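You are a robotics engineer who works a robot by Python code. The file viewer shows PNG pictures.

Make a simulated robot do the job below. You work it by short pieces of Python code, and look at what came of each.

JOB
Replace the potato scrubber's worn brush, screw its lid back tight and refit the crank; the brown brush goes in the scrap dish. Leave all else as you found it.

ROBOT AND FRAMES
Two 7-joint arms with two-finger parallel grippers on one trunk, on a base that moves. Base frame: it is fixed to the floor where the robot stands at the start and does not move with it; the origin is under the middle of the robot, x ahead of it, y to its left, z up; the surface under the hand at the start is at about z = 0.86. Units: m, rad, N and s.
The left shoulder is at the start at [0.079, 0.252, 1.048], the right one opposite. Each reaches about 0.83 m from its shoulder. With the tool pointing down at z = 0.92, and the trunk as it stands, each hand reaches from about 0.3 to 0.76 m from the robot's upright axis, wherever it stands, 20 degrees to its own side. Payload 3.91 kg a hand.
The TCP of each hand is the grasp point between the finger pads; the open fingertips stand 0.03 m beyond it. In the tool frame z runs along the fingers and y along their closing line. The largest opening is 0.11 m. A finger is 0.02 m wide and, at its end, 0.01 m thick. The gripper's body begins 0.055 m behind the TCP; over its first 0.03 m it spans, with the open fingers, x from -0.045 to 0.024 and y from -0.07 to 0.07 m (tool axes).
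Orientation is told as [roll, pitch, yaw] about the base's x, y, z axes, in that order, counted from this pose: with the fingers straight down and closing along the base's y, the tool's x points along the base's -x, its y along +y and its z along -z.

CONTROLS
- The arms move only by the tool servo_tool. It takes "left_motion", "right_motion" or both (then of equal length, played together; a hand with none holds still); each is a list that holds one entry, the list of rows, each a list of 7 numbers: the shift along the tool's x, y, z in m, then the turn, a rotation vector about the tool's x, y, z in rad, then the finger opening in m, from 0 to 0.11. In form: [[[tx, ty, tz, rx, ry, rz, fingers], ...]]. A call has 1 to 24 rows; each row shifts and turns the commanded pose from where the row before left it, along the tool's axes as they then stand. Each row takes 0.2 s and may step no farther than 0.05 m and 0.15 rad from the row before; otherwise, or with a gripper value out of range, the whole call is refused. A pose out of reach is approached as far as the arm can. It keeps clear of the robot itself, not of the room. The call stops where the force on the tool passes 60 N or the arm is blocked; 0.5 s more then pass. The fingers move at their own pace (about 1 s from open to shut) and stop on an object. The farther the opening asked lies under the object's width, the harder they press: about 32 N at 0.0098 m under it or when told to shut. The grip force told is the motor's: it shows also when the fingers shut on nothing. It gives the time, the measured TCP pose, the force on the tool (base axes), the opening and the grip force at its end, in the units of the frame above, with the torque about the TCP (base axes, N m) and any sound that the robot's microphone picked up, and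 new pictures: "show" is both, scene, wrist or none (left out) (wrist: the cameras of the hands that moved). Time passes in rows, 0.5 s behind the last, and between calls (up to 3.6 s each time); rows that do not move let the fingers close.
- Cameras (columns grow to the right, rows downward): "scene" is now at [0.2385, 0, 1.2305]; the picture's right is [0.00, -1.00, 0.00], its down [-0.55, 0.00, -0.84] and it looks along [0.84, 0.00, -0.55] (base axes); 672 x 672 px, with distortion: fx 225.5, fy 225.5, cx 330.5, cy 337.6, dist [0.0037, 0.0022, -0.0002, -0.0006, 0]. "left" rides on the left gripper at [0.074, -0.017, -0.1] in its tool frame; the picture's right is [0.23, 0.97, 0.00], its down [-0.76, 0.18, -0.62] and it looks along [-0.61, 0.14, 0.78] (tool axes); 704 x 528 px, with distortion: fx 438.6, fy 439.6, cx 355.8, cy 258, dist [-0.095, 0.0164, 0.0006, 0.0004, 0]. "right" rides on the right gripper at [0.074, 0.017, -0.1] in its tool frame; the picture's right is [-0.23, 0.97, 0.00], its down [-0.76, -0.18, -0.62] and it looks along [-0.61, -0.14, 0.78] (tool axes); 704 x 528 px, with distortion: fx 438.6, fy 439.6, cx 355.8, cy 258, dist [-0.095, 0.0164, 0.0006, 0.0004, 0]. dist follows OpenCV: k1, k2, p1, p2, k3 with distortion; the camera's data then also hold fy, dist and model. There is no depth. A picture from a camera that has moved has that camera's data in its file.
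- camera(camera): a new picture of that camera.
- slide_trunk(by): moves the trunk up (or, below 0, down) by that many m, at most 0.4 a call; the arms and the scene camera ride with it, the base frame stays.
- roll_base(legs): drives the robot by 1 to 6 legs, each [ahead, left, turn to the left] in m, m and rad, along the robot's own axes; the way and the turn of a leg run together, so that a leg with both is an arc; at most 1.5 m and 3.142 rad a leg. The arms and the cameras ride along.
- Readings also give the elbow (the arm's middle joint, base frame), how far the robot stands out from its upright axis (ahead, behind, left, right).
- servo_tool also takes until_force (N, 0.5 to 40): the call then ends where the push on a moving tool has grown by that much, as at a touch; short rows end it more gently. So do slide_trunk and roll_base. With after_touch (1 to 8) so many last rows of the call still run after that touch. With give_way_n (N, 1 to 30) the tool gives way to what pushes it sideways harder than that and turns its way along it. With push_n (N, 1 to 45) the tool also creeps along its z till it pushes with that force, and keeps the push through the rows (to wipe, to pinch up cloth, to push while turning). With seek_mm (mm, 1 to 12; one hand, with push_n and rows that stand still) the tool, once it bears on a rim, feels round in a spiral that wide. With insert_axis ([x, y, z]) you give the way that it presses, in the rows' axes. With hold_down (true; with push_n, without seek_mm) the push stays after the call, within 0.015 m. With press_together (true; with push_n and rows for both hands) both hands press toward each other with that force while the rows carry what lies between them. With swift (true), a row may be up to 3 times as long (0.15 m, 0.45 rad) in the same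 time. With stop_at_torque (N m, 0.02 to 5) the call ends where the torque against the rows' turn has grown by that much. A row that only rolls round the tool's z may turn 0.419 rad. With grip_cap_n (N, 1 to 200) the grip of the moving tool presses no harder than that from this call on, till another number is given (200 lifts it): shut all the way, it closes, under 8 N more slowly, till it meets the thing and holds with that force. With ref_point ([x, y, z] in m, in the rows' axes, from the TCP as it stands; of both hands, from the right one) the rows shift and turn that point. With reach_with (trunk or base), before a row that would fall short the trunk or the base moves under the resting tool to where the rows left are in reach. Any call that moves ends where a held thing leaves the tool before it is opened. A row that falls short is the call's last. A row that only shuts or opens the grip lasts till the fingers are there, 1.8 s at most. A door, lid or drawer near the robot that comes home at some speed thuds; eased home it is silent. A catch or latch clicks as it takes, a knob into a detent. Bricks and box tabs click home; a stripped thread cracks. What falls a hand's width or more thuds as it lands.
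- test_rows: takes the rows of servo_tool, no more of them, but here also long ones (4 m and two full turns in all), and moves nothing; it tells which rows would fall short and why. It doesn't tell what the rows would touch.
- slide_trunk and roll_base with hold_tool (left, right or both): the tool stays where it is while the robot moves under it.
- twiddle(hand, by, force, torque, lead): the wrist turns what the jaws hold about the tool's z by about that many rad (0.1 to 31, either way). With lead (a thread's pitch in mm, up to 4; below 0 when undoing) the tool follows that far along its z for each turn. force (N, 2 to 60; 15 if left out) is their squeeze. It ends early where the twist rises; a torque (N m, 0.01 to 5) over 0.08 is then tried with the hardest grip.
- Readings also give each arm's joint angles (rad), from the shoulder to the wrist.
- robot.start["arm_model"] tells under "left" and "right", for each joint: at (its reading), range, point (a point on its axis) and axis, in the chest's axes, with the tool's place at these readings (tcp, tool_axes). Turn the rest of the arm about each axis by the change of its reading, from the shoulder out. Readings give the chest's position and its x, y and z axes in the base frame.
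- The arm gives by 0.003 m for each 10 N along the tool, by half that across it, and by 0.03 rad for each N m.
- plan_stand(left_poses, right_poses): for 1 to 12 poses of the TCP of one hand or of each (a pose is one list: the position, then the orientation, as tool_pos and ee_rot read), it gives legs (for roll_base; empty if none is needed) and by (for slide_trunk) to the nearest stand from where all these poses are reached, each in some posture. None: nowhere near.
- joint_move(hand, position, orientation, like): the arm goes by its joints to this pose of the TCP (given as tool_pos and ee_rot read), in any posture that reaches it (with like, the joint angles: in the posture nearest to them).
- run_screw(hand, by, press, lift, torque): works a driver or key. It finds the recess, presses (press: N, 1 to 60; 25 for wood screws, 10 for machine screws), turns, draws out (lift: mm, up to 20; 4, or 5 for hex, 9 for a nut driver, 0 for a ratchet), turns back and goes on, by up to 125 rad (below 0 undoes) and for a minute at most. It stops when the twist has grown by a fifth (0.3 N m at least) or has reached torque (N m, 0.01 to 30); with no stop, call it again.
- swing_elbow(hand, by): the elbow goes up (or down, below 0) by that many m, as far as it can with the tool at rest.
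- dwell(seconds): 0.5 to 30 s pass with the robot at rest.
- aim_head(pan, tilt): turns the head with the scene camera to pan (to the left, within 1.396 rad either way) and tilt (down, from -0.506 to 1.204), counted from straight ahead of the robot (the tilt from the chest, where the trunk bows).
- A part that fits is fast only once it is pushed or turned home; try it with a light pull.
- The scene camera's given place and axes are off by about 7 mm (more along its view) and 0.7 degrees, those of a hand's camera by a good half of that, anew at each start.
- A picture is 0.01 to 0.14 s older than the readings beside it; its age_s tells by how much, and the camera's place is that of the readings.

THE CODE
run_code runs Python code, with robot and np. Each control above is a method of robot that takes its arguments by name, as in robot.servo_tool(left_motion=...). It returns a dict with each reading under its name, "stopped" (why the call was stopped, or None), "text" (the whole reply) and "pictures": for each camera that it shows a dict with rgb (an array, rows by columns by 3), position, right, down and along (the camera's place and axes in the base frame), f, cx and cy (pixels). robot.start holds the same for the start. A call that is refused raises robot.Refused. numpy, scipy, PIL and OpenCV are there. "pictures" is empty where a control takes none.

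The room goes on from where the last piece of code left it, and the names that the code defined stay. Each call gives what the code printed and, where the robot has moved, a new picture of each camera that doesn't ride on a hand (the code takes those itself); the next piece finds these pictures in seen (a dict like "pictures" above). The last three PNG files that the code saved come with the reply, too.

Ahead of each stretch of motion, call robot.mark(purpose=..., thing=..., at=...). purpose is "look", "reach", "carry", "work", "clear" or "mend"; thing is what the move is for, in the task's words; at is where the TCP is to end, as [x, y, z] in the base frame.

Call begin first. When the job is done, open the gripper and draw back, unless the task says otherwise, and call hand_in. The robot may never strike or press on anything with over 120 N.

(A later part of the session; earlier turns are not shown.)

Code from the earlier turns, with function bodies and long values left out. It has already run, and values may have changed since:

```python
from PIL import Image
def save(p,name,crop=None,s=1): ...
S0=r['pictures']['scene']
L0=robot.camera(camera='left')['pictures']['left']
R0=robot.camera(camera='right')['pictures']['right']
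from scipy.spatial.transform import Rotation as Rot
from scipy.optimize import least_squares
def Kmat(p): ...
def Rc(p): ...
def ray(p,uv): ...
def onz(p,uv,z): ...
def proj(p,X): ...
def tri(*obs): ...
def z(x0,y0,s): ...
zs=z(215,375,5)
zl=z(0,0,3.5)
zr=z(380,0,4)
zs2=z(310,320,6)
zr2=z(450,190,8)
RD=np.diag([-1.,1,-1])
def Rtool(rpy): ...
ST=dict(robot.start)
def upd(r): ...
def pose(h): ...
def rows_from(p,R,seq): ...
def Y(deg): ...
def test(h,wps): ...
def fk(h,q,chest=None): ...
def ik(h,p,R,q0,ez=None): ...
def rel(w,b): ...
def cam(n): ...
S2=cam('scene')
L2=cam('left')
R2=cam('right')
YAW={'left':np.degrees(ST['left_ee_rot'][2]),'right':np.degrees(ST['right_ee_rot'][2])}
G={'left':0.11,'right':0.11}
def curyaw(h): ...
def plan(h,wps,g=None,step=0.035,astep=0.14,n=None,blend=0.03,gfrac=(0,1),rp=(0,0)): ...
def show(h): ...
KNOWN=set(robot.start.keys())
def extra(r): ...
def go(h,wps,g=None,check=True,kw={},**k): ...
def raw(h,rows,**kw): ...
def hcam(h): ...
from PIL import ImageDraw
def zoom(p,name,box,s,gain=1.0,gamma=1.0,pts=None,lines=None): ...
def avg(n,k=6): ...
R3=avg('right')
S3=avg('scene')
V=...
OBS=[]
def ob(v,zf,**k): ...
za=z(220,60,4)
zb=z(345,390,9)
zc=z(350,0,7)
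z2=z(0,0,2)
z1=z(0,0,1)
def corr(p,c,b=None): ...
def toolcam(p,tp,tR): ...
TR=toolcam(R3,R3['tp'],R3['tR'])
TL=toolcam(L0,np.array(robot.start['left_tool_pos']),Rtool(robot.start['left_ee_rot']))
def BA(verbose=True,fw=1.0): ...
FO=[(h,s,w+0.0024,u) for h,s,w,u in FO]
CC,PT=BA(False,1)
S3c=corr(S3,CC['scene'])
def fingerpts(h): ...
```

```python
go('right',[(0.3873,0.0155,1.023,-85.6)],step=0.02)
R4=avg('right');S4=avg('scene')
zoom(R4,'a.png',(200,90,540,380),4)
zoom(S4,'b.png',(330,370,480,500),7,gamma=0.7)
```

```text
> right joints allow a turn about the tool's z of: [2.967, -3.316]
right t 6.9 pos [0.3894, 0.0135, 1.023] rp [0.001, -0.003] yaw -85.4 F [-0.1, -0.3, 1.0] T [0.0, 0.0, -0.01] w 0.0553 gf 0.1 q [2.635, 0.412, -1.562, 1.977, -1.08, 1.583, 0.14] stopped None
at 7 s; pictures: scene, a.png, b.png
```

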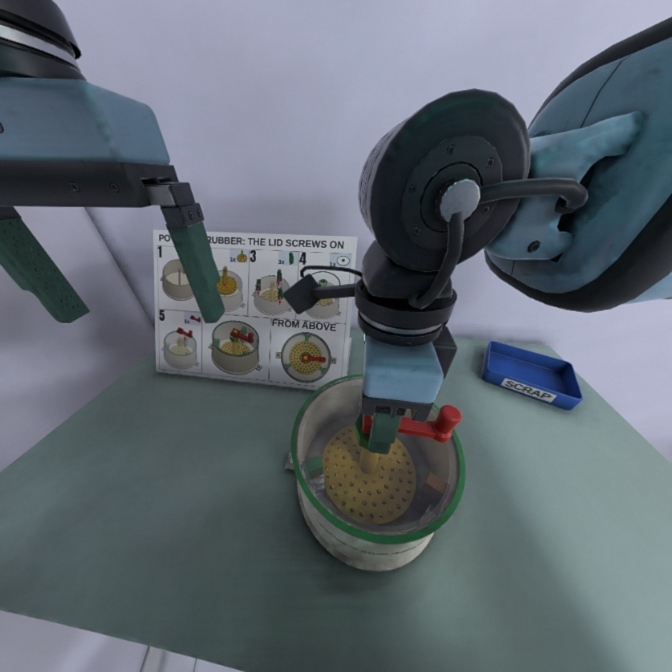

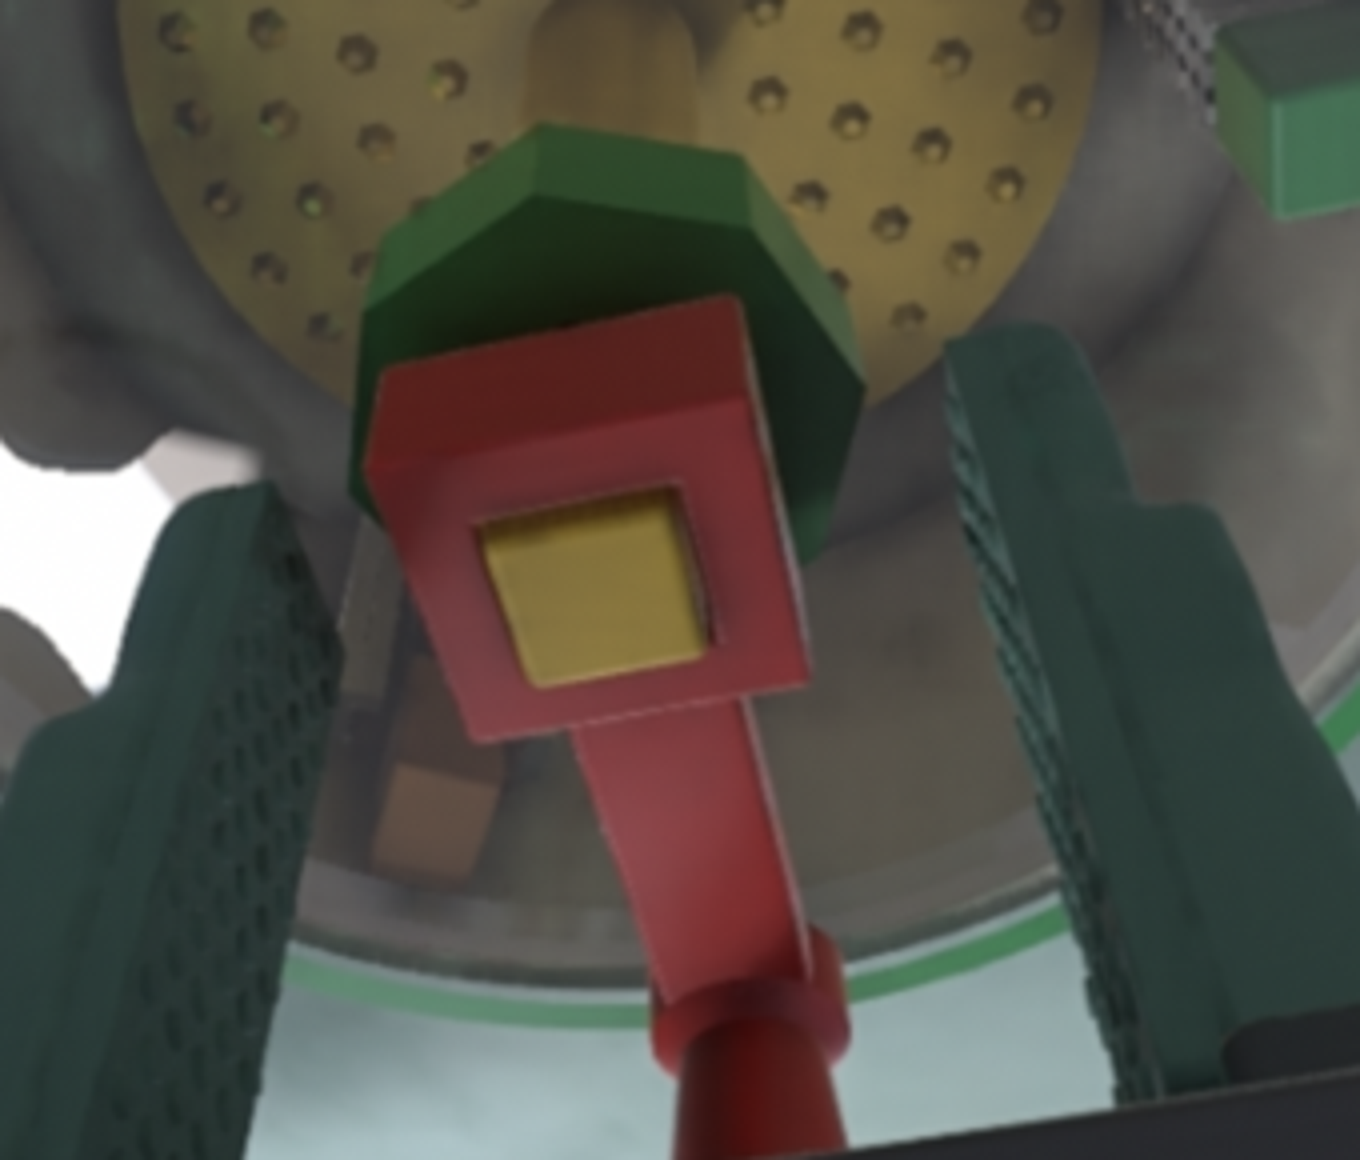

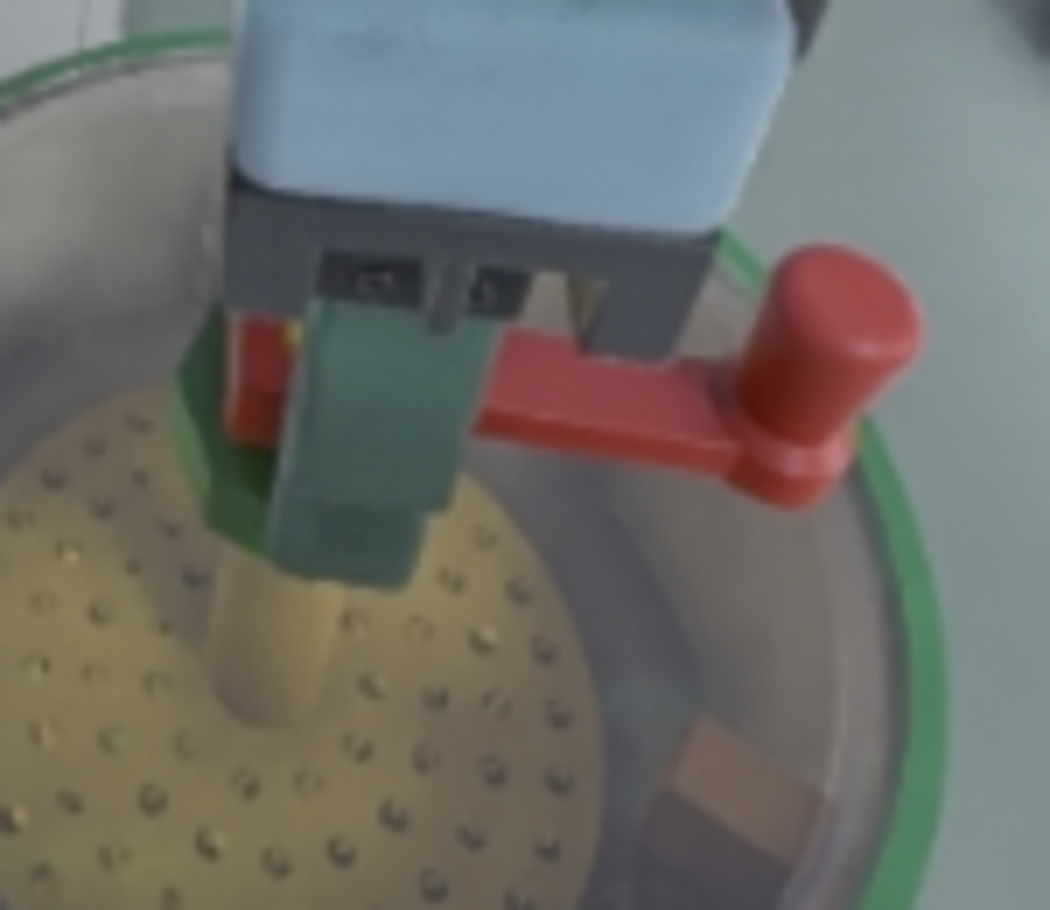

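```python
V['R4']=(R4,'right',1); zd=z(200,90,4)
ob('R4',zd,hNL=(365,470),hFL=(750,395),hFR=(811,685),hNR=(476,744),bNL=(384,370),bFL=(737,293),sNL=(483,548),sFL=(672,513),sFR=(705,655),sNR=(536,688),oF=(865,388),wIN=(399,765),wIF=(502,785),wOF=(468,888),wON=(372,869),gIL=(1274,100),gIR=(1280,220),
   oL=(535,194),oFL=(749,228),oNL=(363,313),oN=(349,495),pL=(541,122),pFL=(742,154))
ob('R3',za,oL=(476,101),oFL=(644,112),pL=(480,63),pFL=(638,73))
ob('S2',zb,oN=(270,507))
CC,PT=BA()
def M(*k): return np.mean([PT[i] for i in k],0)
hub=M('hFL','hFR','hNL','hNR'); print(hub, R4['tR'].T@(hub-R4['tp']))
TRc=corr(TR,CC['right'])
c=np.array([onz(TRc,zd(*u),0.0175) for u in [(365,470),(750,395),(811,685),(476,744)]]); print(c,c.mean(0))
```

```text
[[-0.0016  0.0015 -0.0052  0.0012 -0.0109 -0.0043]
 [ 0.0037 -0.004  -0.0012 -0.0043  0.0115  0.0057]
 [-0.001  -0.006  -0.0035  0.0059  0.0032  0.001 ]] [ 0.0007 -0.0014  0.0004  0.0096  0.0299]
sd [[0.0015 0.0016 0.0015 0.0044 0.0051 0.0042]
 [0.0008 0.001  0.0017 0.0037 0.0038 0.0042]
 [0.0005 0.0008 0.0011 0.0025 0.0027 0.0026]]
bFL [0.4011 0.0322 0.9909] [0.0003 0.0006 0.0016]
bNL [0.3714 0.0298 0.9907] [0.0003 0.0004 0.0013]
dFRt [ 0.6933 -0.0617  0.8917] [0.0084 0.0014 0.0099]
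dNLt [0.667  0.0235 0.885 ] [0.0051 0.0018 0.0052]
dNRb [ 0.6419 -0.0347  0.8628] [0.0045 0.0015 0.0059]
dNRt [ 0.6417 -0.0345  0.8852] [0.0044 0.0015 0.0055]
gIL [0.4544 0.028  0.9556] [0.0004 0.0004 0.0015]
gIR [0.4566 0.0146 0.954 ] [0.0004 0.0004 0.0014]
gOL [0.4762 0.0298 0.9555] [0.0005 0.0004 0.0017]
gOR [0.4773 0.0164 0.954 ] [0.0005 0.0004 0.0015]
hFL [0.4011 0.0315 1.0061] [0.0003 0.0003 0.0012]
hFR [0.4035 0.002  1.0042] [0.0003 0.0003 0.0012]
hNL [0.3714 0.0294 1.0056] [0.0003 0.0005 0.0013]
hNR [ 0.3737 -0.0006  1.0037] [0.0003 0.0006 0.0013]
kt [ 0.3926 -0.056   1.0256] [0.0003 0.0004 0.0012]
nt [ 0.6779 -0.0211  0.9468] [0.0046 0.0012 0.004 ]
oF [0.4112 0.018  0.9833] [0.0003 0.0004 0.0013]
oFL [0.4027 0.0357 0.9862] [0.0003 0.0009 0.0025]
oFR [ 0.4055 -0.      0.9832] [0.0003 0.0004 0.0014]
oL [0.3857 0.0402 0.984 ] [0.0004 0.0009 0.0026]
oN [0.3635 0.0139 0.9833] [0.0004 0.0006 0.0014]
pFL [0.4029 0.0353 0.9697] [0.0003 0.001  0.003 ]
pL [0.3854 0.0395 0.9661] [0.0004 0.001  0.0033]
sFL [0.3941 0.0239 1.0085] [0.0003 0.0003 0.0012]
sFR [0.3953 0.009  1.0074] [0.0003 0.0003 0.0012]
sNL [0.3794 0.0231 1.0086] [0.0003 0.0005 0.0013]
sNR [0.3806 0.0077 1.0073] [0.0003 0.0006 0.0013]
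tc [ 0.7966 -0.4065  0.8632] [0.0114 0.0075 0.0106]
wIF [ 0.3636 -0.0498  0.9532] [0.0003 0.0007 0.0014]
wIN [ 0.3517 -0.0432  0.9549] [0.0004 0.0006 0.0014]
wOF [ 0.3556 -0.0673  0.9533] [0.0004 0.0007 0.0014]
wON [ 0.3438 -0.0604  0.955 ] [0.0005 0.0008 0.0014]
[('R2', 'kt', array([ 0.2, -2. ])), ('R2', 'gIR', array([-0.1,  2.1])), ('R2', 'nt', array([0.2, 1.6])), ('R3', 'gIL', array([0.5, 2.8])), ('right', (1, 1), array([-2.9,  0.3])), ('right', (1, 1), array([-4.6,  0.4]))]
[0.3874 0.0156 1.0049] [ 0.0023 -0.0018  0.0181]
[[ 0.0154 -0.0165  0.0175]
 [ 0.015   0.0138  0.0175]
 [-0.0137  0.0137  0.0175]
 [-0.0134 -0.0159  0.0175]] [ 0.0008 -0.0012  0.0175]
at 7 s; pictures: none, as the robot has not moved
```

```python
KNOWN|={"right joints allow a turn about the tool's z of","left joints allow a turn about the tool's z of"}
raw('right',[[0.001,-0.0018,0,0,0,0,0.04],[0,0,0,0,0,0,0.0]])
R5=avg('right'); CR_grip=pose('right')
zoom(R5,'a.png',(200,90,540,380),3)
if 0.024<ST['right_gripper_width']<0.033:
    robot.mark(purpose='work',thing='crank (pull it off the shaft)',at=[0.3875,0.015,1.058])
    raw('right',[[0,0,-0.005,0,0,0,0]]*7,until_force=25)
    R6=avg('right'); zoom(R6,'b.png',(200,90,540,380),3)
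```

```text
right t 7.6 pos [0.3869, 0.0154, 1.0222] rp [0.001, -0.003] yaw -85.4 F [1.1, -0.1, 0.0] T [0.01, 0.0, 0.0] w 0.0293 gf 32.4 q [2.635, 0.405, -1.56, 1.977, -1.079, 1.581, 0.145] stopped None
right t 9.4 pos [0.3893, 0.0163, 1.0576] rp [-0.001, -0.003] yaw -85.4 F [0.6, 0.0, -0.5] T [0.0, -0.02, 0.0] w 0.0292 gf 32.5 q [2.686, 0.398, -1.529, 1.915, -1.016, 1.637, 0.113] stopped None
at 9 s; pictures: scene, a.png, b.png
```

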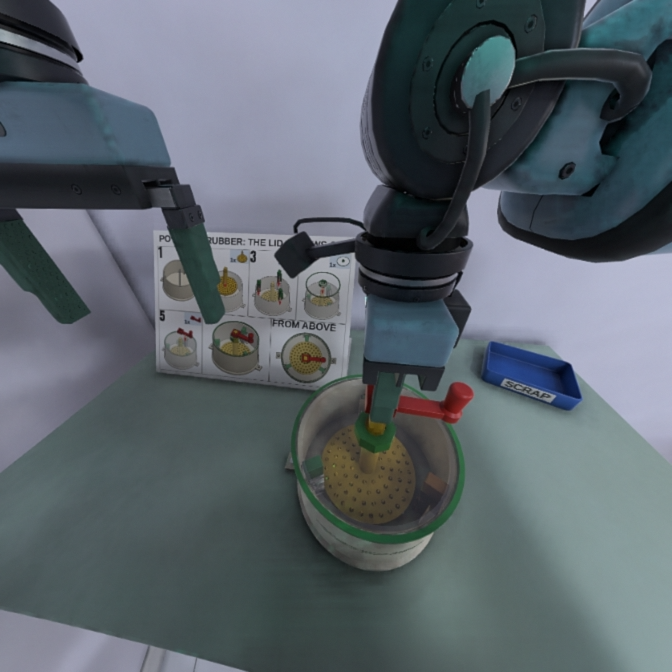

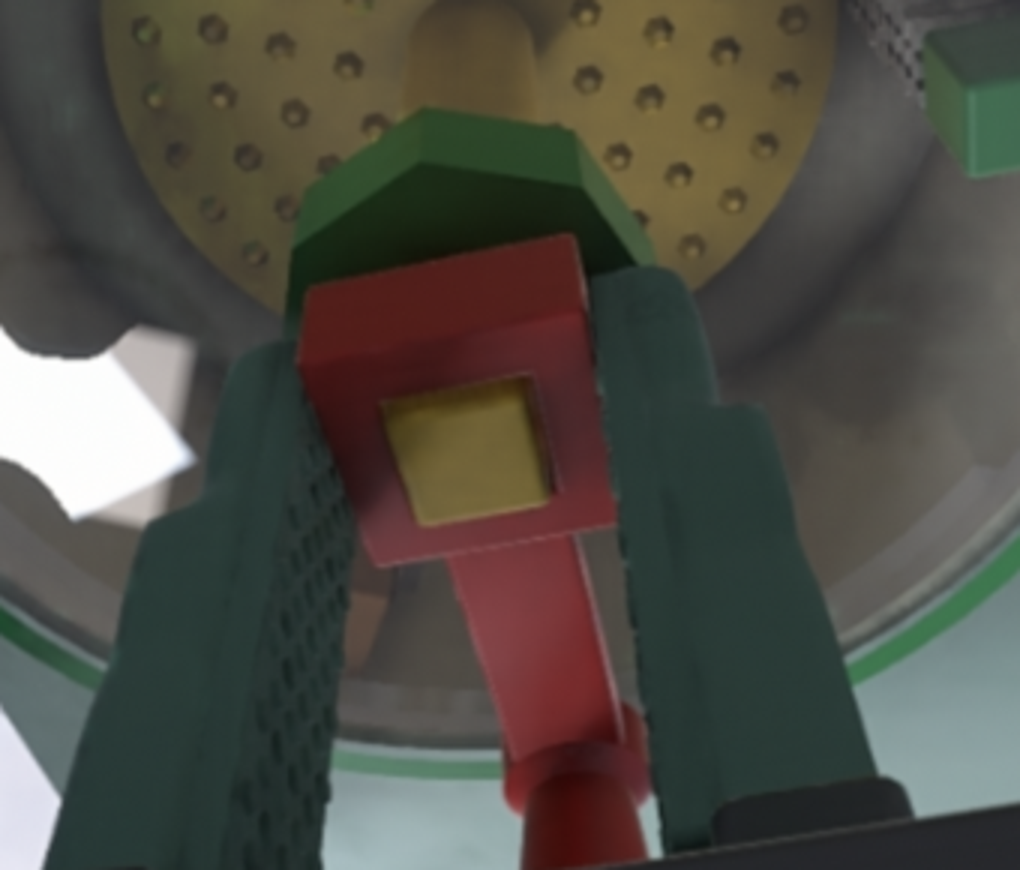

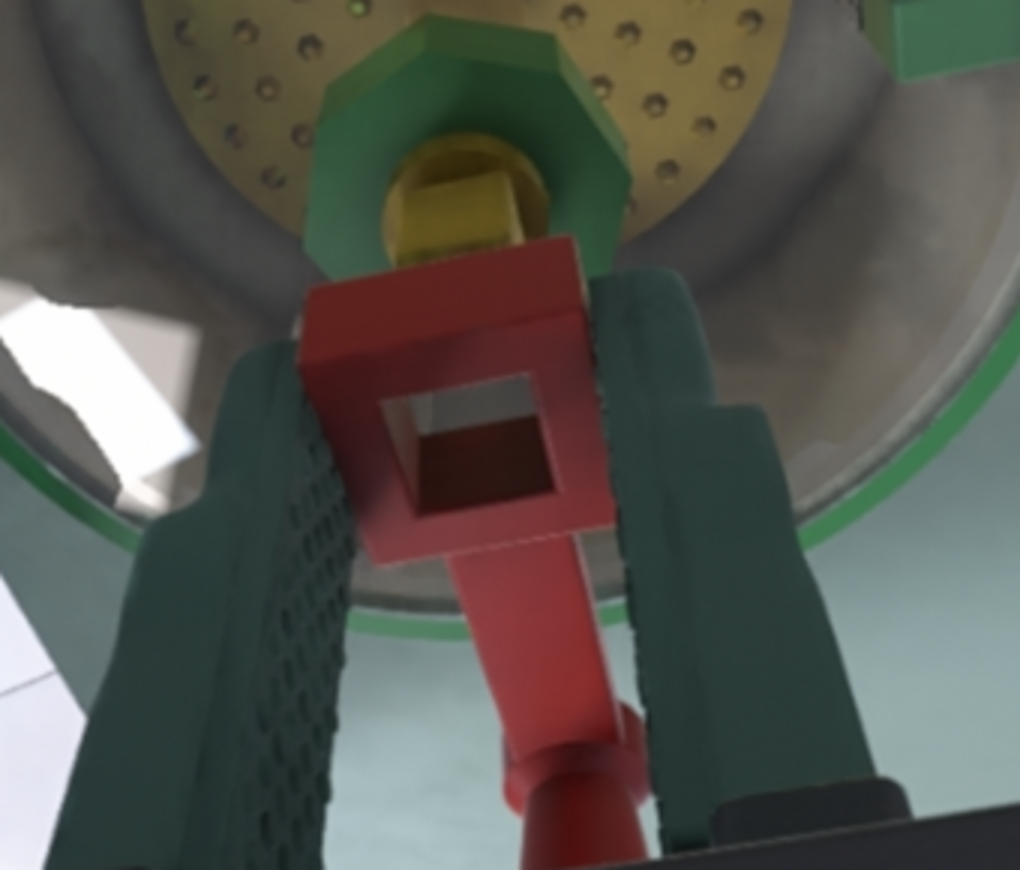

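```python
for nm,p in (('R3',R3),('R4',R4),('R5',R5),('R6',R6)):
    q=toolcam(p,p['tp'],p['tR']); print(nm,p['tp'],p['position'],q['position'],q['right'],q['along'], p['position']-p['tR']@np.array([0.074,0.017,-0.1]))
print(R0['position'],L0['position'],R2['position'],L2['position'])
```

```text
R3 [0.3861 0.0125 1.0765] [0.4046 0.0857 1.177 ] [ 0.0737  0.0185 -0.1002] [-0.2292  0.9734  0.0006] [-0.6061 -0.1432  0.7824] [0.3876 0.0122 1.0766]
R4 [0.3894 0.0135 1.023 ] [0.4011 0.0894 1.1203] [ 0.0744  0.0178 -0.0975] [-0.2296  0.9733  0.0016] [-0.608  -0.1447  0.7806] [0.3902 0.014  1.0205]
R5 [0.3869 0.0154 1.0222] [0.3995 0.091  1.1215] [ 0.0741  0.0187 -0.0995] [-0.2286  0.9735  0.    ] [-0.6079 -0.1428  0.7811] [0.3886 0.0156 1.0217]
R6 [0.3893 0.0163 1.0576] [0.3989 0.091  1.1574] [ 0.0734  0.0154 -0.1   ] [-0.2297  0.9733 -0.0019] [-0.6072 -0.1418  0.7818] [0.3878 0.0156 1.0576]
[ 0.3347 -0.1257  1.3157] [0.3297 0.1451 1.2526] [ 0.3559 -0.0714  1.3149] [0.292  0.1929 1.251 ]
at 9 s; pictures: none, as the robot has not moved
```

```python
CMD={'right':[np.array([0.3880,0.0157,1.0570]),Rtool([0,-0.003,np.radians(-85.4)])],'left':[np.array([0.3590,0.2255,1.1510]),Rtool([-0.001,0.001,0.217])]}
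def cyaw(h):
    e=Rot.from_matrix(CMD[h][1]@RD).as_euler('xyz'); y=np.degrees(e[2]); return e[:2],y+360*round((YAW[h]-y)/360)
def plan(h,wps,g=None,step=0.035,astep=0.14,n=None,blend=0.03,gat=0.0,rp=(0,0)):
    p,R=CMD[h]; rp0,y0=cyaw(h)
    P=np.array([[*p,y0]]+[list(w) for w in wps],float)
    def d(a,b): return max(np.linalg.norm((b-a)[:3])/step,abs(np.radians(b[3]-a[3]))/astep,1e-6)
    pts=[P[0]]
    for i in range(1,len(P)-1):
        a,b,c=P[i-1],P[i],P[i+1]
        fa=min(0.45,blend/max(np.linalg.norm((b-a)[:3]),1e-6)); fc=min(0.45,blend/max(np.linalg.norm((c-b)[:3]),1e-6))
        s,e=b+(a-b)*fa,b+(c-b)*fc
        for t in np.linspace(0,1,12): pts.append((1-t)**2*s+2*t*(1-t)*b+t*t*e)
    pts.append(P[-1]); pts=np.array(pts)
    s=np.r_[0,np.cumsum([d(pts[i],pts[i+1]) for i in range(len(pts)-1)])]
    N=max(n or 0,2,int(np.ceil(s[-1]+1.0)))
    w=np.ones(N)
    if N>2: w[0]=0.55; w[-1]=0.45
    u=np.cumsum(w)/w.sum(); g0=G[h]; g1=g0 if g is None else g; seq=[]
    for k in u:
        q=np.array([np.interp(k*s[-1],s,pts[:,j]) for j in range(4)]); r_=rp0*(1-k)+np.array(rp)*k
        seq.append((q[:3],Rtool([r_[0],r_[1],np.radians(q[3])]),g1 if k>=gat else g0))
    return rows_from(p,R,seq)
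CO={'left':np.array([0.074,-0.017,-0.1]),'right':np.array([0.074,0.017,-0.1])}
def meas(h):
    p,R=pose(h); c=cam(h); return (p+c['position']-R@CO[h])/2,R
def show(h):
    e,y=cyaw(h); P,T,_=fk(h,ST[h+'_joint angles'])
    print(h,'t',ST['time'],'cmd',CMD[h][0],e,'%.1f'%y,'| meas',meas(h)[0],ST[h+'_ee_rot'][:2],'%.1f'%curyaw(h),'| fk',P,'\n   F',ST[h+'_contact_force'],'T',ST[h+'_torque'],'w',ST[h+'_gripper_width'],'gf',ST[h+'_grasp_force'],'q',ST[h+'_joint angles'],'stopped',ST.get('stopped'))
def chk(**m):
    t=robot.test_rows(**{h+'_motion':[r] for h,r in m.items()})['text']; return t
def run(check=True,kw={},**m):
    N=max(len(r) for r in m.values())
    m={h:[list(map(float,x)) for x in r]+[[0,0,0,0,0,0,float(r[-1][6])]]*(N-len(r)) for h,r in m.items()}
    for i in range(0,N,24):
        part={h:r[i:i+24] for h,r in m.items()}
        if check:
            t=chk(**part)
            if 'every row' not in t: print('NOT MOVED',i,t); return None
        r=upd(robot.servo_tool(**{h+'_motion':[x] for h,x in part.items()},**kw)); extra(r)
        for h,rows in part.items():
            for x in rows:
                p,R=CMD[h]; CMD[h]=[p+R@np.array(x[:3]),R@Rot.from_rotvec(x[3:6]).as_matrix()]; YAW[h]=cyaw(h)[1]
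            G[h]=rows[-1][6]
            if r['stopped'] or any(k in kw for k in('push_n','give_way_n')) or np.linalg.norm(meas(h)[0]-CMD[h][0])>0.005:
                print('  (resync',h,')'); CMD[h]=list(meas(h))
        if r['stopped']: break
    for h in m: show(h)
    return r
def comp(rows,k):
    """merge rows k at a time, for long tests"""
    out=[]
    for i in range(0,len(rows),k):
        p=np.zeros(3);R=np.eye(3)
        for x in rows[i:i+k]: p=p+R@np.array(x[:3]);R=R@Rot.from_rotvec(x[3:6]).as_matrix()
        out.append([*map(float,p),*map(float,Rot.from_matrix(R).as_rotvec()),x[6]])
    return out
rr=plan('right',[(0.41,-0.22,1.055,-85.5),(0.41,-0.22,0.906,-85.5)],blend=0.06,n=22)
ll=plan('left',[(0.3875,0.05,1.10,-150),(0.3875,0.016,1.065,-242.5),(0.3875,0.016,1.0,-242.5),(0.3875,0.016,1.003,90),(0.3875,0.016,1.08,90),(0.40,0.29,1.07,90)],g=0.07,blend=0.001)
print(len(rr),len(ll))
a=comp(ll,4); b=comp(rr,4); b+=[[0,0,0,0,0,0,0]]*(len(a)-len(b)); print(len(a),chk(left=a,right=b))
```

```text
22 87
22 every row is in reach
at 9 s; pictures: scene
```

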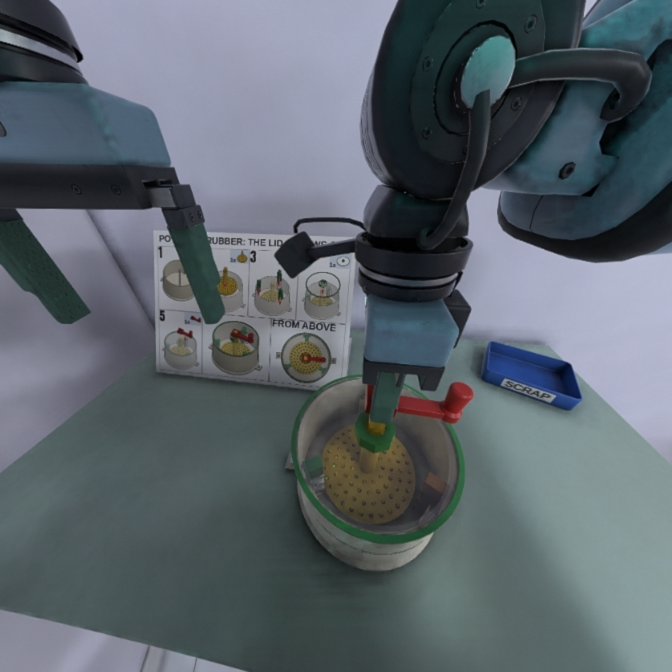

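```python
robot.mark(purpose='carry',thing='crank (to the table beside the scrubber)',at=[0.41,-0.22,0.894])
ll=plan('left',[(0.3875,0.025,1.085,-175)],g=0.07,astep=0.145,n=24)
rr=plan('right',[(0.41,-0.22,1.055,-85.5),(0.41,-0.22,0.907,-85.5)],blend=0.05,n=24)
print(len(ll),len(rr))
run(left=ll,right=rr)
L3=avg('left'); save(L3,'l.png',s=2)
run(right=[[0,0,0.003,0,0,0,0]]*7,kw=dict(until_force=3))
R7=avg('right'); zoom(R7,'b.png',(200,90,540,380),3)
```

```text
24 24
left t 14.7 cmd [0.3875 0.025  1.085 ] [0. 0.] -175.0 | meas [0.3854 0.0248 1.0844] [-0.003, -0.002] -175.2 | fk [0.3855 0.024  1.0845] 
   F [-0.4, -0.5, 0.7] T [-0.01, -0.04, -0.01] w 0.0697 gf 0.1 q [2.567, 0.101, -1.323, 1.646, 2.023, -1.808, -1.621] stopped None
right t 14.7 cmd [ 0.41  -0.22   0.907] [0. 0.] -85.5 | meas [ 0.4087 -0.2186  0.9067] [-0.002, -0.002] -85.9 | fk [ 0.4082 -0.2194  0.9069] 
   F [-0.3, 0.1, -0.6] T [0.04, 0.0, -0.01] w 0.0292 gf 32.2 q [2.419, 1.234, -1.674, 2.428, -1.396, 1.606, -0.23] stopped None
   > stopped in row 5 (right hand): the force on the tool changed by as much as was asked; the commanded pose now lies on the row's line, as far along as the tool got
  (resync right )
right t 16.2 cmd [ 0.4088 -0.2195  0.8958] [-0.002 -0.002] -85.9 | meas [ 0.4088 -0.2195  0.8958] [-0.002, -0.002] -85.9 | fk [ 0.4087 -0.2208  0.8963] 
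   F [0.5, 0.1, 0.2] T [0.02, -0.02, -0.02] w 0.0292 gf 32.1 q [2.389, 1.241, -1.682, 2.433, -1.431, 1.59, -0.234] stopped stopped in row 5 (right hand): the force on the tool changed by as much as was asked; the commanded pose now lies on the row's line, as far along as the tool got
at 16 s; pictures: scene, l.png, b.png
```

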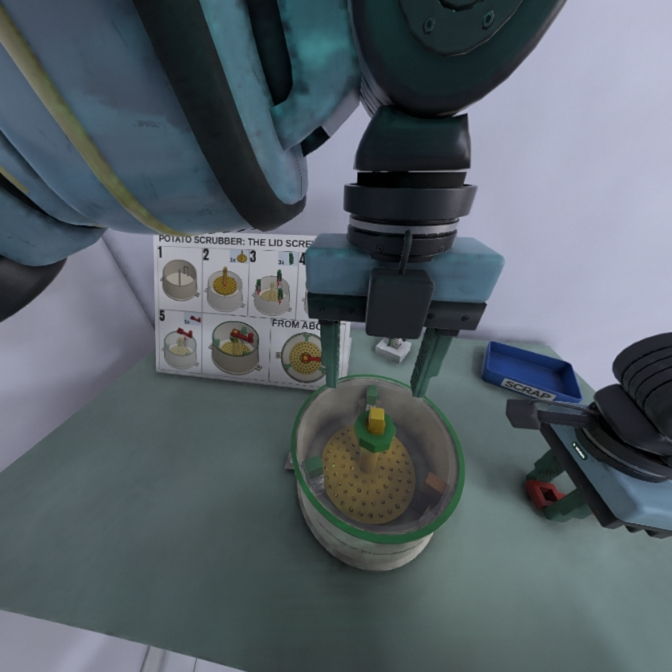

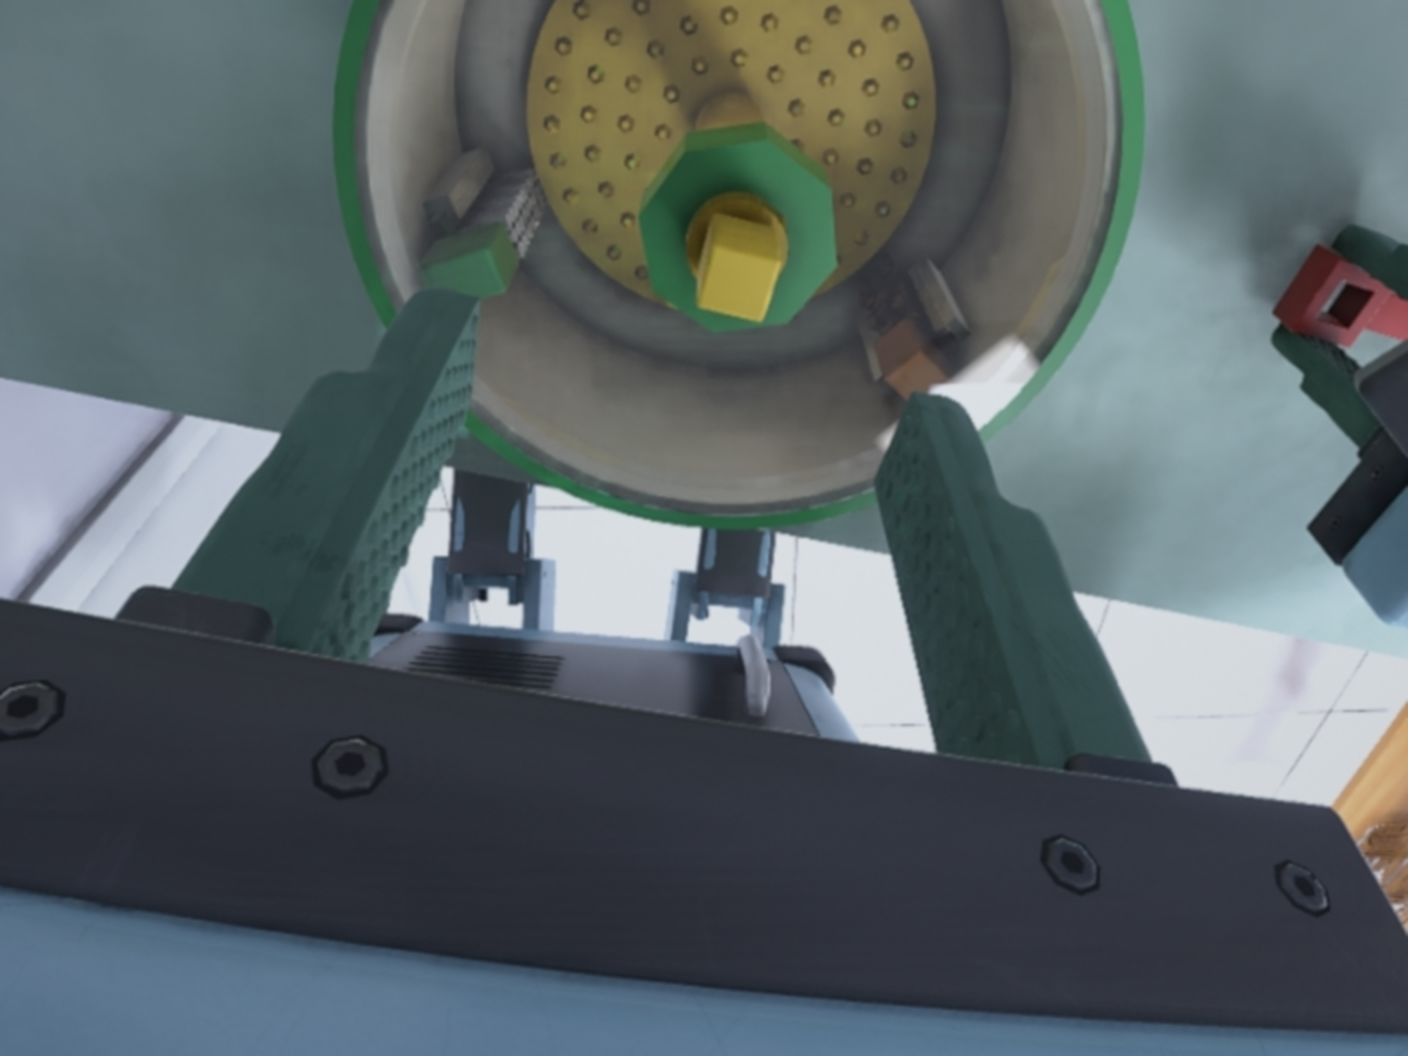

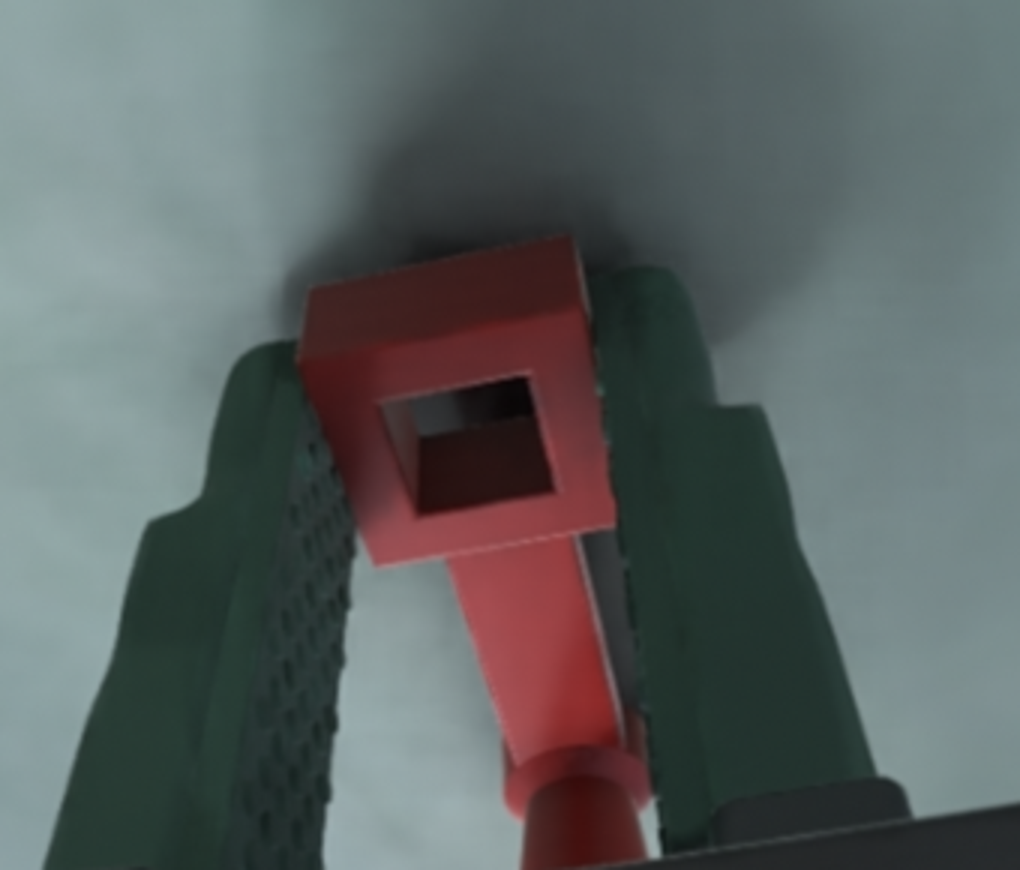

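```python
robot.mark(purpose='clear',thing='crank',at=[0.39,-0.24,1.03])
CR_table=CMD['right'][0].copy()
run(right=[[0,0,0,0,0,0,0.05]],check=False)
R8=avg('right'); zoom(R8,'b.png',(200,90,540,380),3)
zoom(L3,'a.png',(300,45,440,185),8)
L3c=corr(L3,CC['left'])
o=np.array([onz(L3c,z2(*u),0.9835) for u in [(688,151),(769,138),(832,189),(838,267),(789,322),(716,332),(653,292),(640,217)]]); print(o,o.mean(0)); d=o-o.mean(0); print(np.degrees(np.arctan2(d[:,1],d[:,0]))%45,np.linalg.norm(d,axis=1))
```

```text
> left_mean force: [0.0, 0.0, 0.09]
   > right_mean force: [0.06, -0.08, -0.34]
right t 16.8 cmd [ 0.4088 -0.2195  0.8958] [-0.002 -0.002] -85.9 | meas [ 0.4089 -0.2194  0.8958] [-0.002, -0.002] -85.9 | fk [ 0.4087 -0.2207  0.8963] 
   F [-0.5, 0.3, 0.2] T [0.0, 0.0, 0.01] w 0.0503 gf 0.1 q [2.389, 1.241, -1.682, 2.433, -1.431, 1.59, -0.234] stopped None
[[ 0.4085  0.0304  0.9835]
 [ 0.4168  0.0143  0.9835]
 [ 0.4107 -0.0033  0.9835]
 [ 0.3937 -0.012   0.9835]
 [ 0.3764 -0.006   0.9835]
 [ 0.3682  0.0104  0.9835]
 [ 0.3737  0.0284  0.9835]
 [ 0.3908  0.0365  0.9835]] [0.3924 0.0123 0.9835]
[3.1073 4.5708 4.5402 3.1649 4.0982 4.5371 4.1928 3.7331] [0.0242 0.0245 0.0241 0.0244 0.0243 0.0242 0.0246 0.0242]
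at 17 s; pictures: scene, b.png, a.png
```

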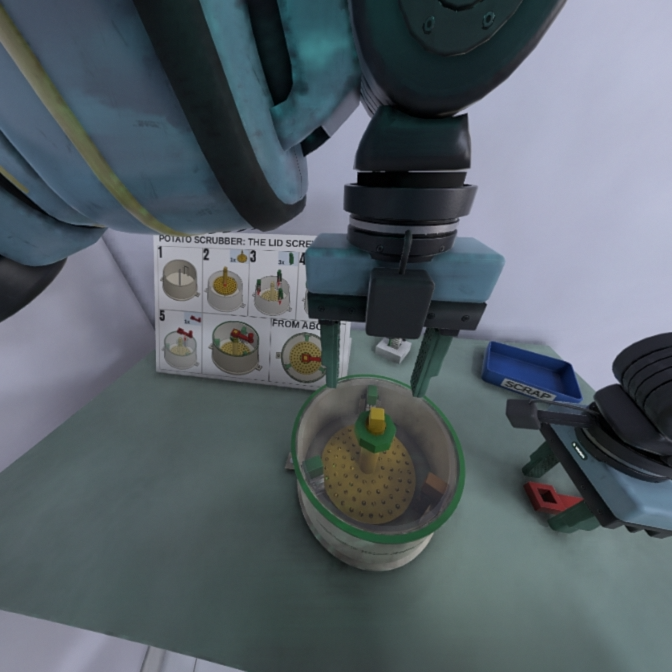

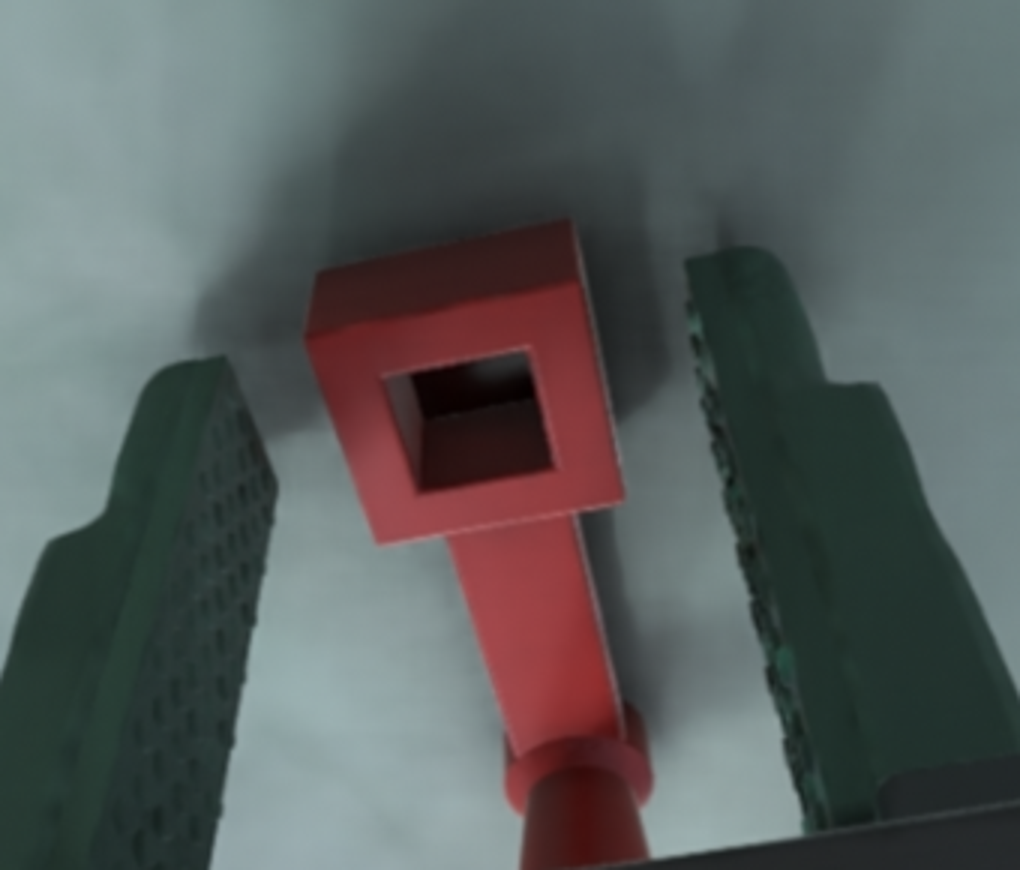

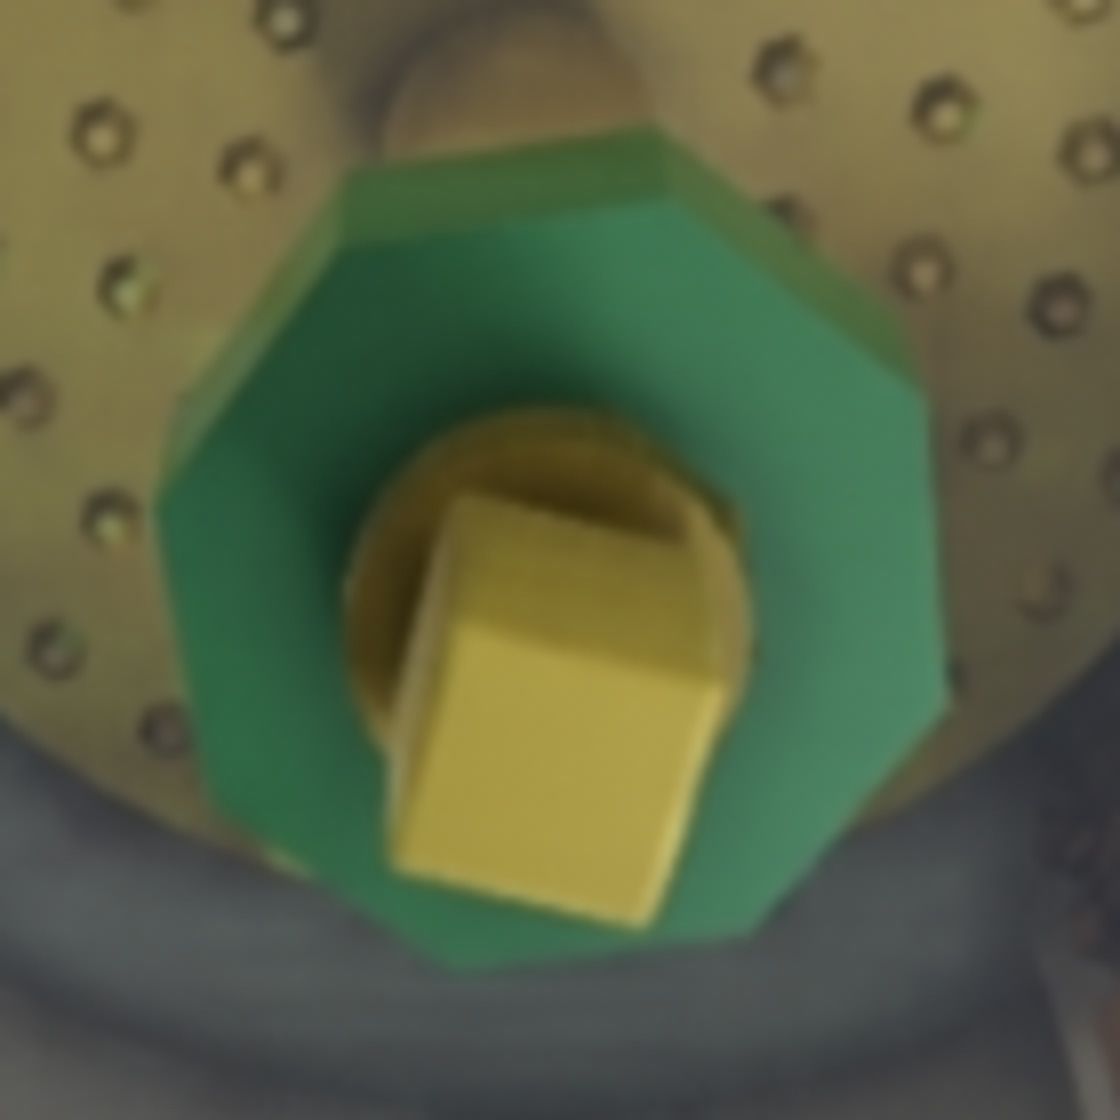

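```python
V['L3']=(L3,'left',1); ze=z(300,45,8)
ob('L3',ze,oFL=(340,245),oF=(676,193),oFR=(926,397),oR=(950,708),oNR=(754,933),oN=(459,972),oNL=(212,808),oL=(153,505),pFL=(345,175),sFL=(456,626),sFR=(722,688),sNR=(645,931),sNL=(393,866))
FO+=[('left',(1,-1),0.0697+0.0024,z2(478,296)),('left',(1,1),0.0697+0.0024,z2(914,391)),('left',(-1,1),0.0697+0.0024,z2(874,482)),('left',(1,1),0.1101+0.0024,(512,207)),('left',(-1,1),0.1101+0.0024,(489,250))]
def BA(verbose=True,fw=1.0):
    names=sorted({n for v,n,u in OBS if sum(1 for a,b,c in OBS if b==n)>1})
    X0=np.array([tri(*[(V[v][0],u) for v,m,u in OBS if m==n])[0] for n in names])
    ci={'scene':0,'left':1,'right':2}; nv=len(V); o0=26+6*nv
    idx={v:([names.index(n) for a,n,u in OBS if a==v and n in names],np.array([u for a,n,u in OBS if a==v and n in names])) for v in V}
    def view(x,i,v):
        p,c,st=V[v]; q=corr(p,x[:18].reshape(3,6)[ci[c]]+x[26+6*i:32+6*i],x[18:21] if st==0 else None)
        if c=='left': q['position']=q['position']+x[23:26]
        return q
    def f(x,det=False):
        C=x[:18].reshape(3,6); b=x[18:21]; fx,fz=x[21:23]; X=x[o0:].reshape(-1,3); e=[];D=[]
        for i,v in enumerate(V):
            if not idx[v][0]: continue
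            r=proj(view(x,i,v),X[idx[v][0]])-idx[v][1]; e.append(r.ravel()/0.6); D+=[(v,names[k],rr) for k,rr in zip(idx[v][0],r)]
        for h,s,w,u in FO:
            q=corr(TR if h=='right' else TL,C[ci[h]]); r=proj(q,[s[0]*fx,s[1]*w/2,fz])[0]-u; e.append(r/1.5*fw); D.append((h,s,r))
        sg=np.array([[.005,.005,.007,.009,.009,.009],[.003,.003,.004,.005,.005,.005],[.003,.003,.004,.005,.005,.005]])
        e+=[(C/sg).ravel(),b/np.array([.002,.002,.003]),[(fx-0.009)/0.002,(fz-0.03)/0.001],x[23:26]/0.0015,(x[26:o0].reshape(-1,6)/np.array([.0008]*3+[.001]*3)).ravel()]
        return D if det else np.concatenate(e)
    s=least_squares(f,np.r_[np.zeros(21),0.009,0.03,np.zeros(3+6*nv),X0.ravel()],loss='soft_l1',x_scale=0.001,max_nfev=40)
    C=s.x[:18].reshape(3,6); P=dict(zip(names,s.x[o0:].reshape(-1,3)))
    sd=np.sqrt(np.diag(np.linalg.inv(s.jac.T@s.jac)))
    global VC; VC={v:view(s.x,i,v) for i,v in enumerate(V)}
    print(C,s.x[18:26])
    if verbose:
        for i,n in enumerate(names): print(n,P[n],sd[o0+3*i:o0+3+3*i])
    print([(a,b,c.round(1)) for a,b,c in f(s.x,True) if np.abs(c).max()>1.3])
    return dict(zip(ci,C)),P
TR['position']=CO['right'].copy(); TL=toolcam(L3,L3['tp'],L3['tR']); TL['position']=CO['left'].copy()
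CC,PT=BA(False)
print(M('oF','oN'),M('sFL','sFR','sNL','sNR'),M('hFL','hFR','hNL','hNR'),PT['pFL'],PT['pL'])
L3c=corr(L3,CC['left'])
o=np.array([onz(L3c,u,PT['oF'][2]) for v,n,u in OBS if v=='L3' and n[0]=='o']); print(o.mean(0)); d=o-o.mean(0); print(np.degrees(np.arctan2(d[:,1],d[:,0]))%45,np.linalg.norm(d,axis=1))
```

```text
[[-0.0015  0.0007 -0.0012  0.0004 -0.0064 -0.0049]
 [ 0.0032 -0.0009  0.0026  0.0026 -0.0005 -0.0019]
 [ 0.0008 -0.0065 -0.0021  0.0025 -0.0023  0.0011]] [-0.     -0.      0.0012  0.0095  0.0297 -0.001   0.0003 -0.0007]
[('R2', 'kt', array([ 0.1, -1.4])), ('R2', 'gIR', array([-0.1,  1.6])), ('R3', 'gIL', array([1. , 2.2]))]
[0.3884 0.0156 0.9845] [0.3885 0.016  1.0094] [0.3886 0.0154 1.0061] [0.4038 0.0337 0.9684] [0.3863 0.0382 0.9652]
[0.3888 0.0152 0.9841]
[3.9976 3.909  4.4688 3.6133 4.0522 4.3457 4.418  3.5028] [0.0241 0.0243 0.0239 0.0241 0.0242 0.0241 0.0242 0.0241]
at 17 s; pictures: none, as the robot has not moved
```

```python
robot.mark(purpose='reach',thing='lid (its knob)',at=[0.3887,0.0155,1.0005])
ll=plan('left',[(0.3892,0.0155,1.045,-238),(0.3892,0.0155,1.0005,-243.5)],step=0.02,blend=0.015)
rr=plan('right',[(0.409,-0.22,0.96,-86),(0.385,-0.245,1.03,-105)],n=len(ll))
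run(left=ll,right=rr)
L4=avg('left'); zoom(L4,'a.png',(180,60,520,330),4)
```

```text
left t 19.5 cmd [0.3892 0.0155 1.0005] [0. 0.] -243.5 | meas [0.3889 0.0154 1.0003] [0.0, -0.006] -243.6 | fk [0.3877 0.0155 0.9995] 
   F [0.4, -0.4, -1.0] T [-0.03, 0.0, 0.04] w 0.0697 gf 0.0 q [2.407, 0.093, -1.396, 1.77, 1.868, -1.714, -2.751] stopped None
right t 19.5 cmd [ 0.385 -0.245  1.03 ] [0. 0.] -105.0 | meas [ 0.383  -0.2459  1.0304] [-0.003, 0.005] -105.0 | fk [ 0.3836 -0.2456  1.0299] 
   F [-0.1, 0.6, 0.0] T [0.03, 0.0, -0.01] w 0.0503 gf 0.0 q [2.681, 1.269, -1.482, 2.349, -1.018, 1.864, 0.08] stopped None
at 19 s; pictures: scene, a.png
```

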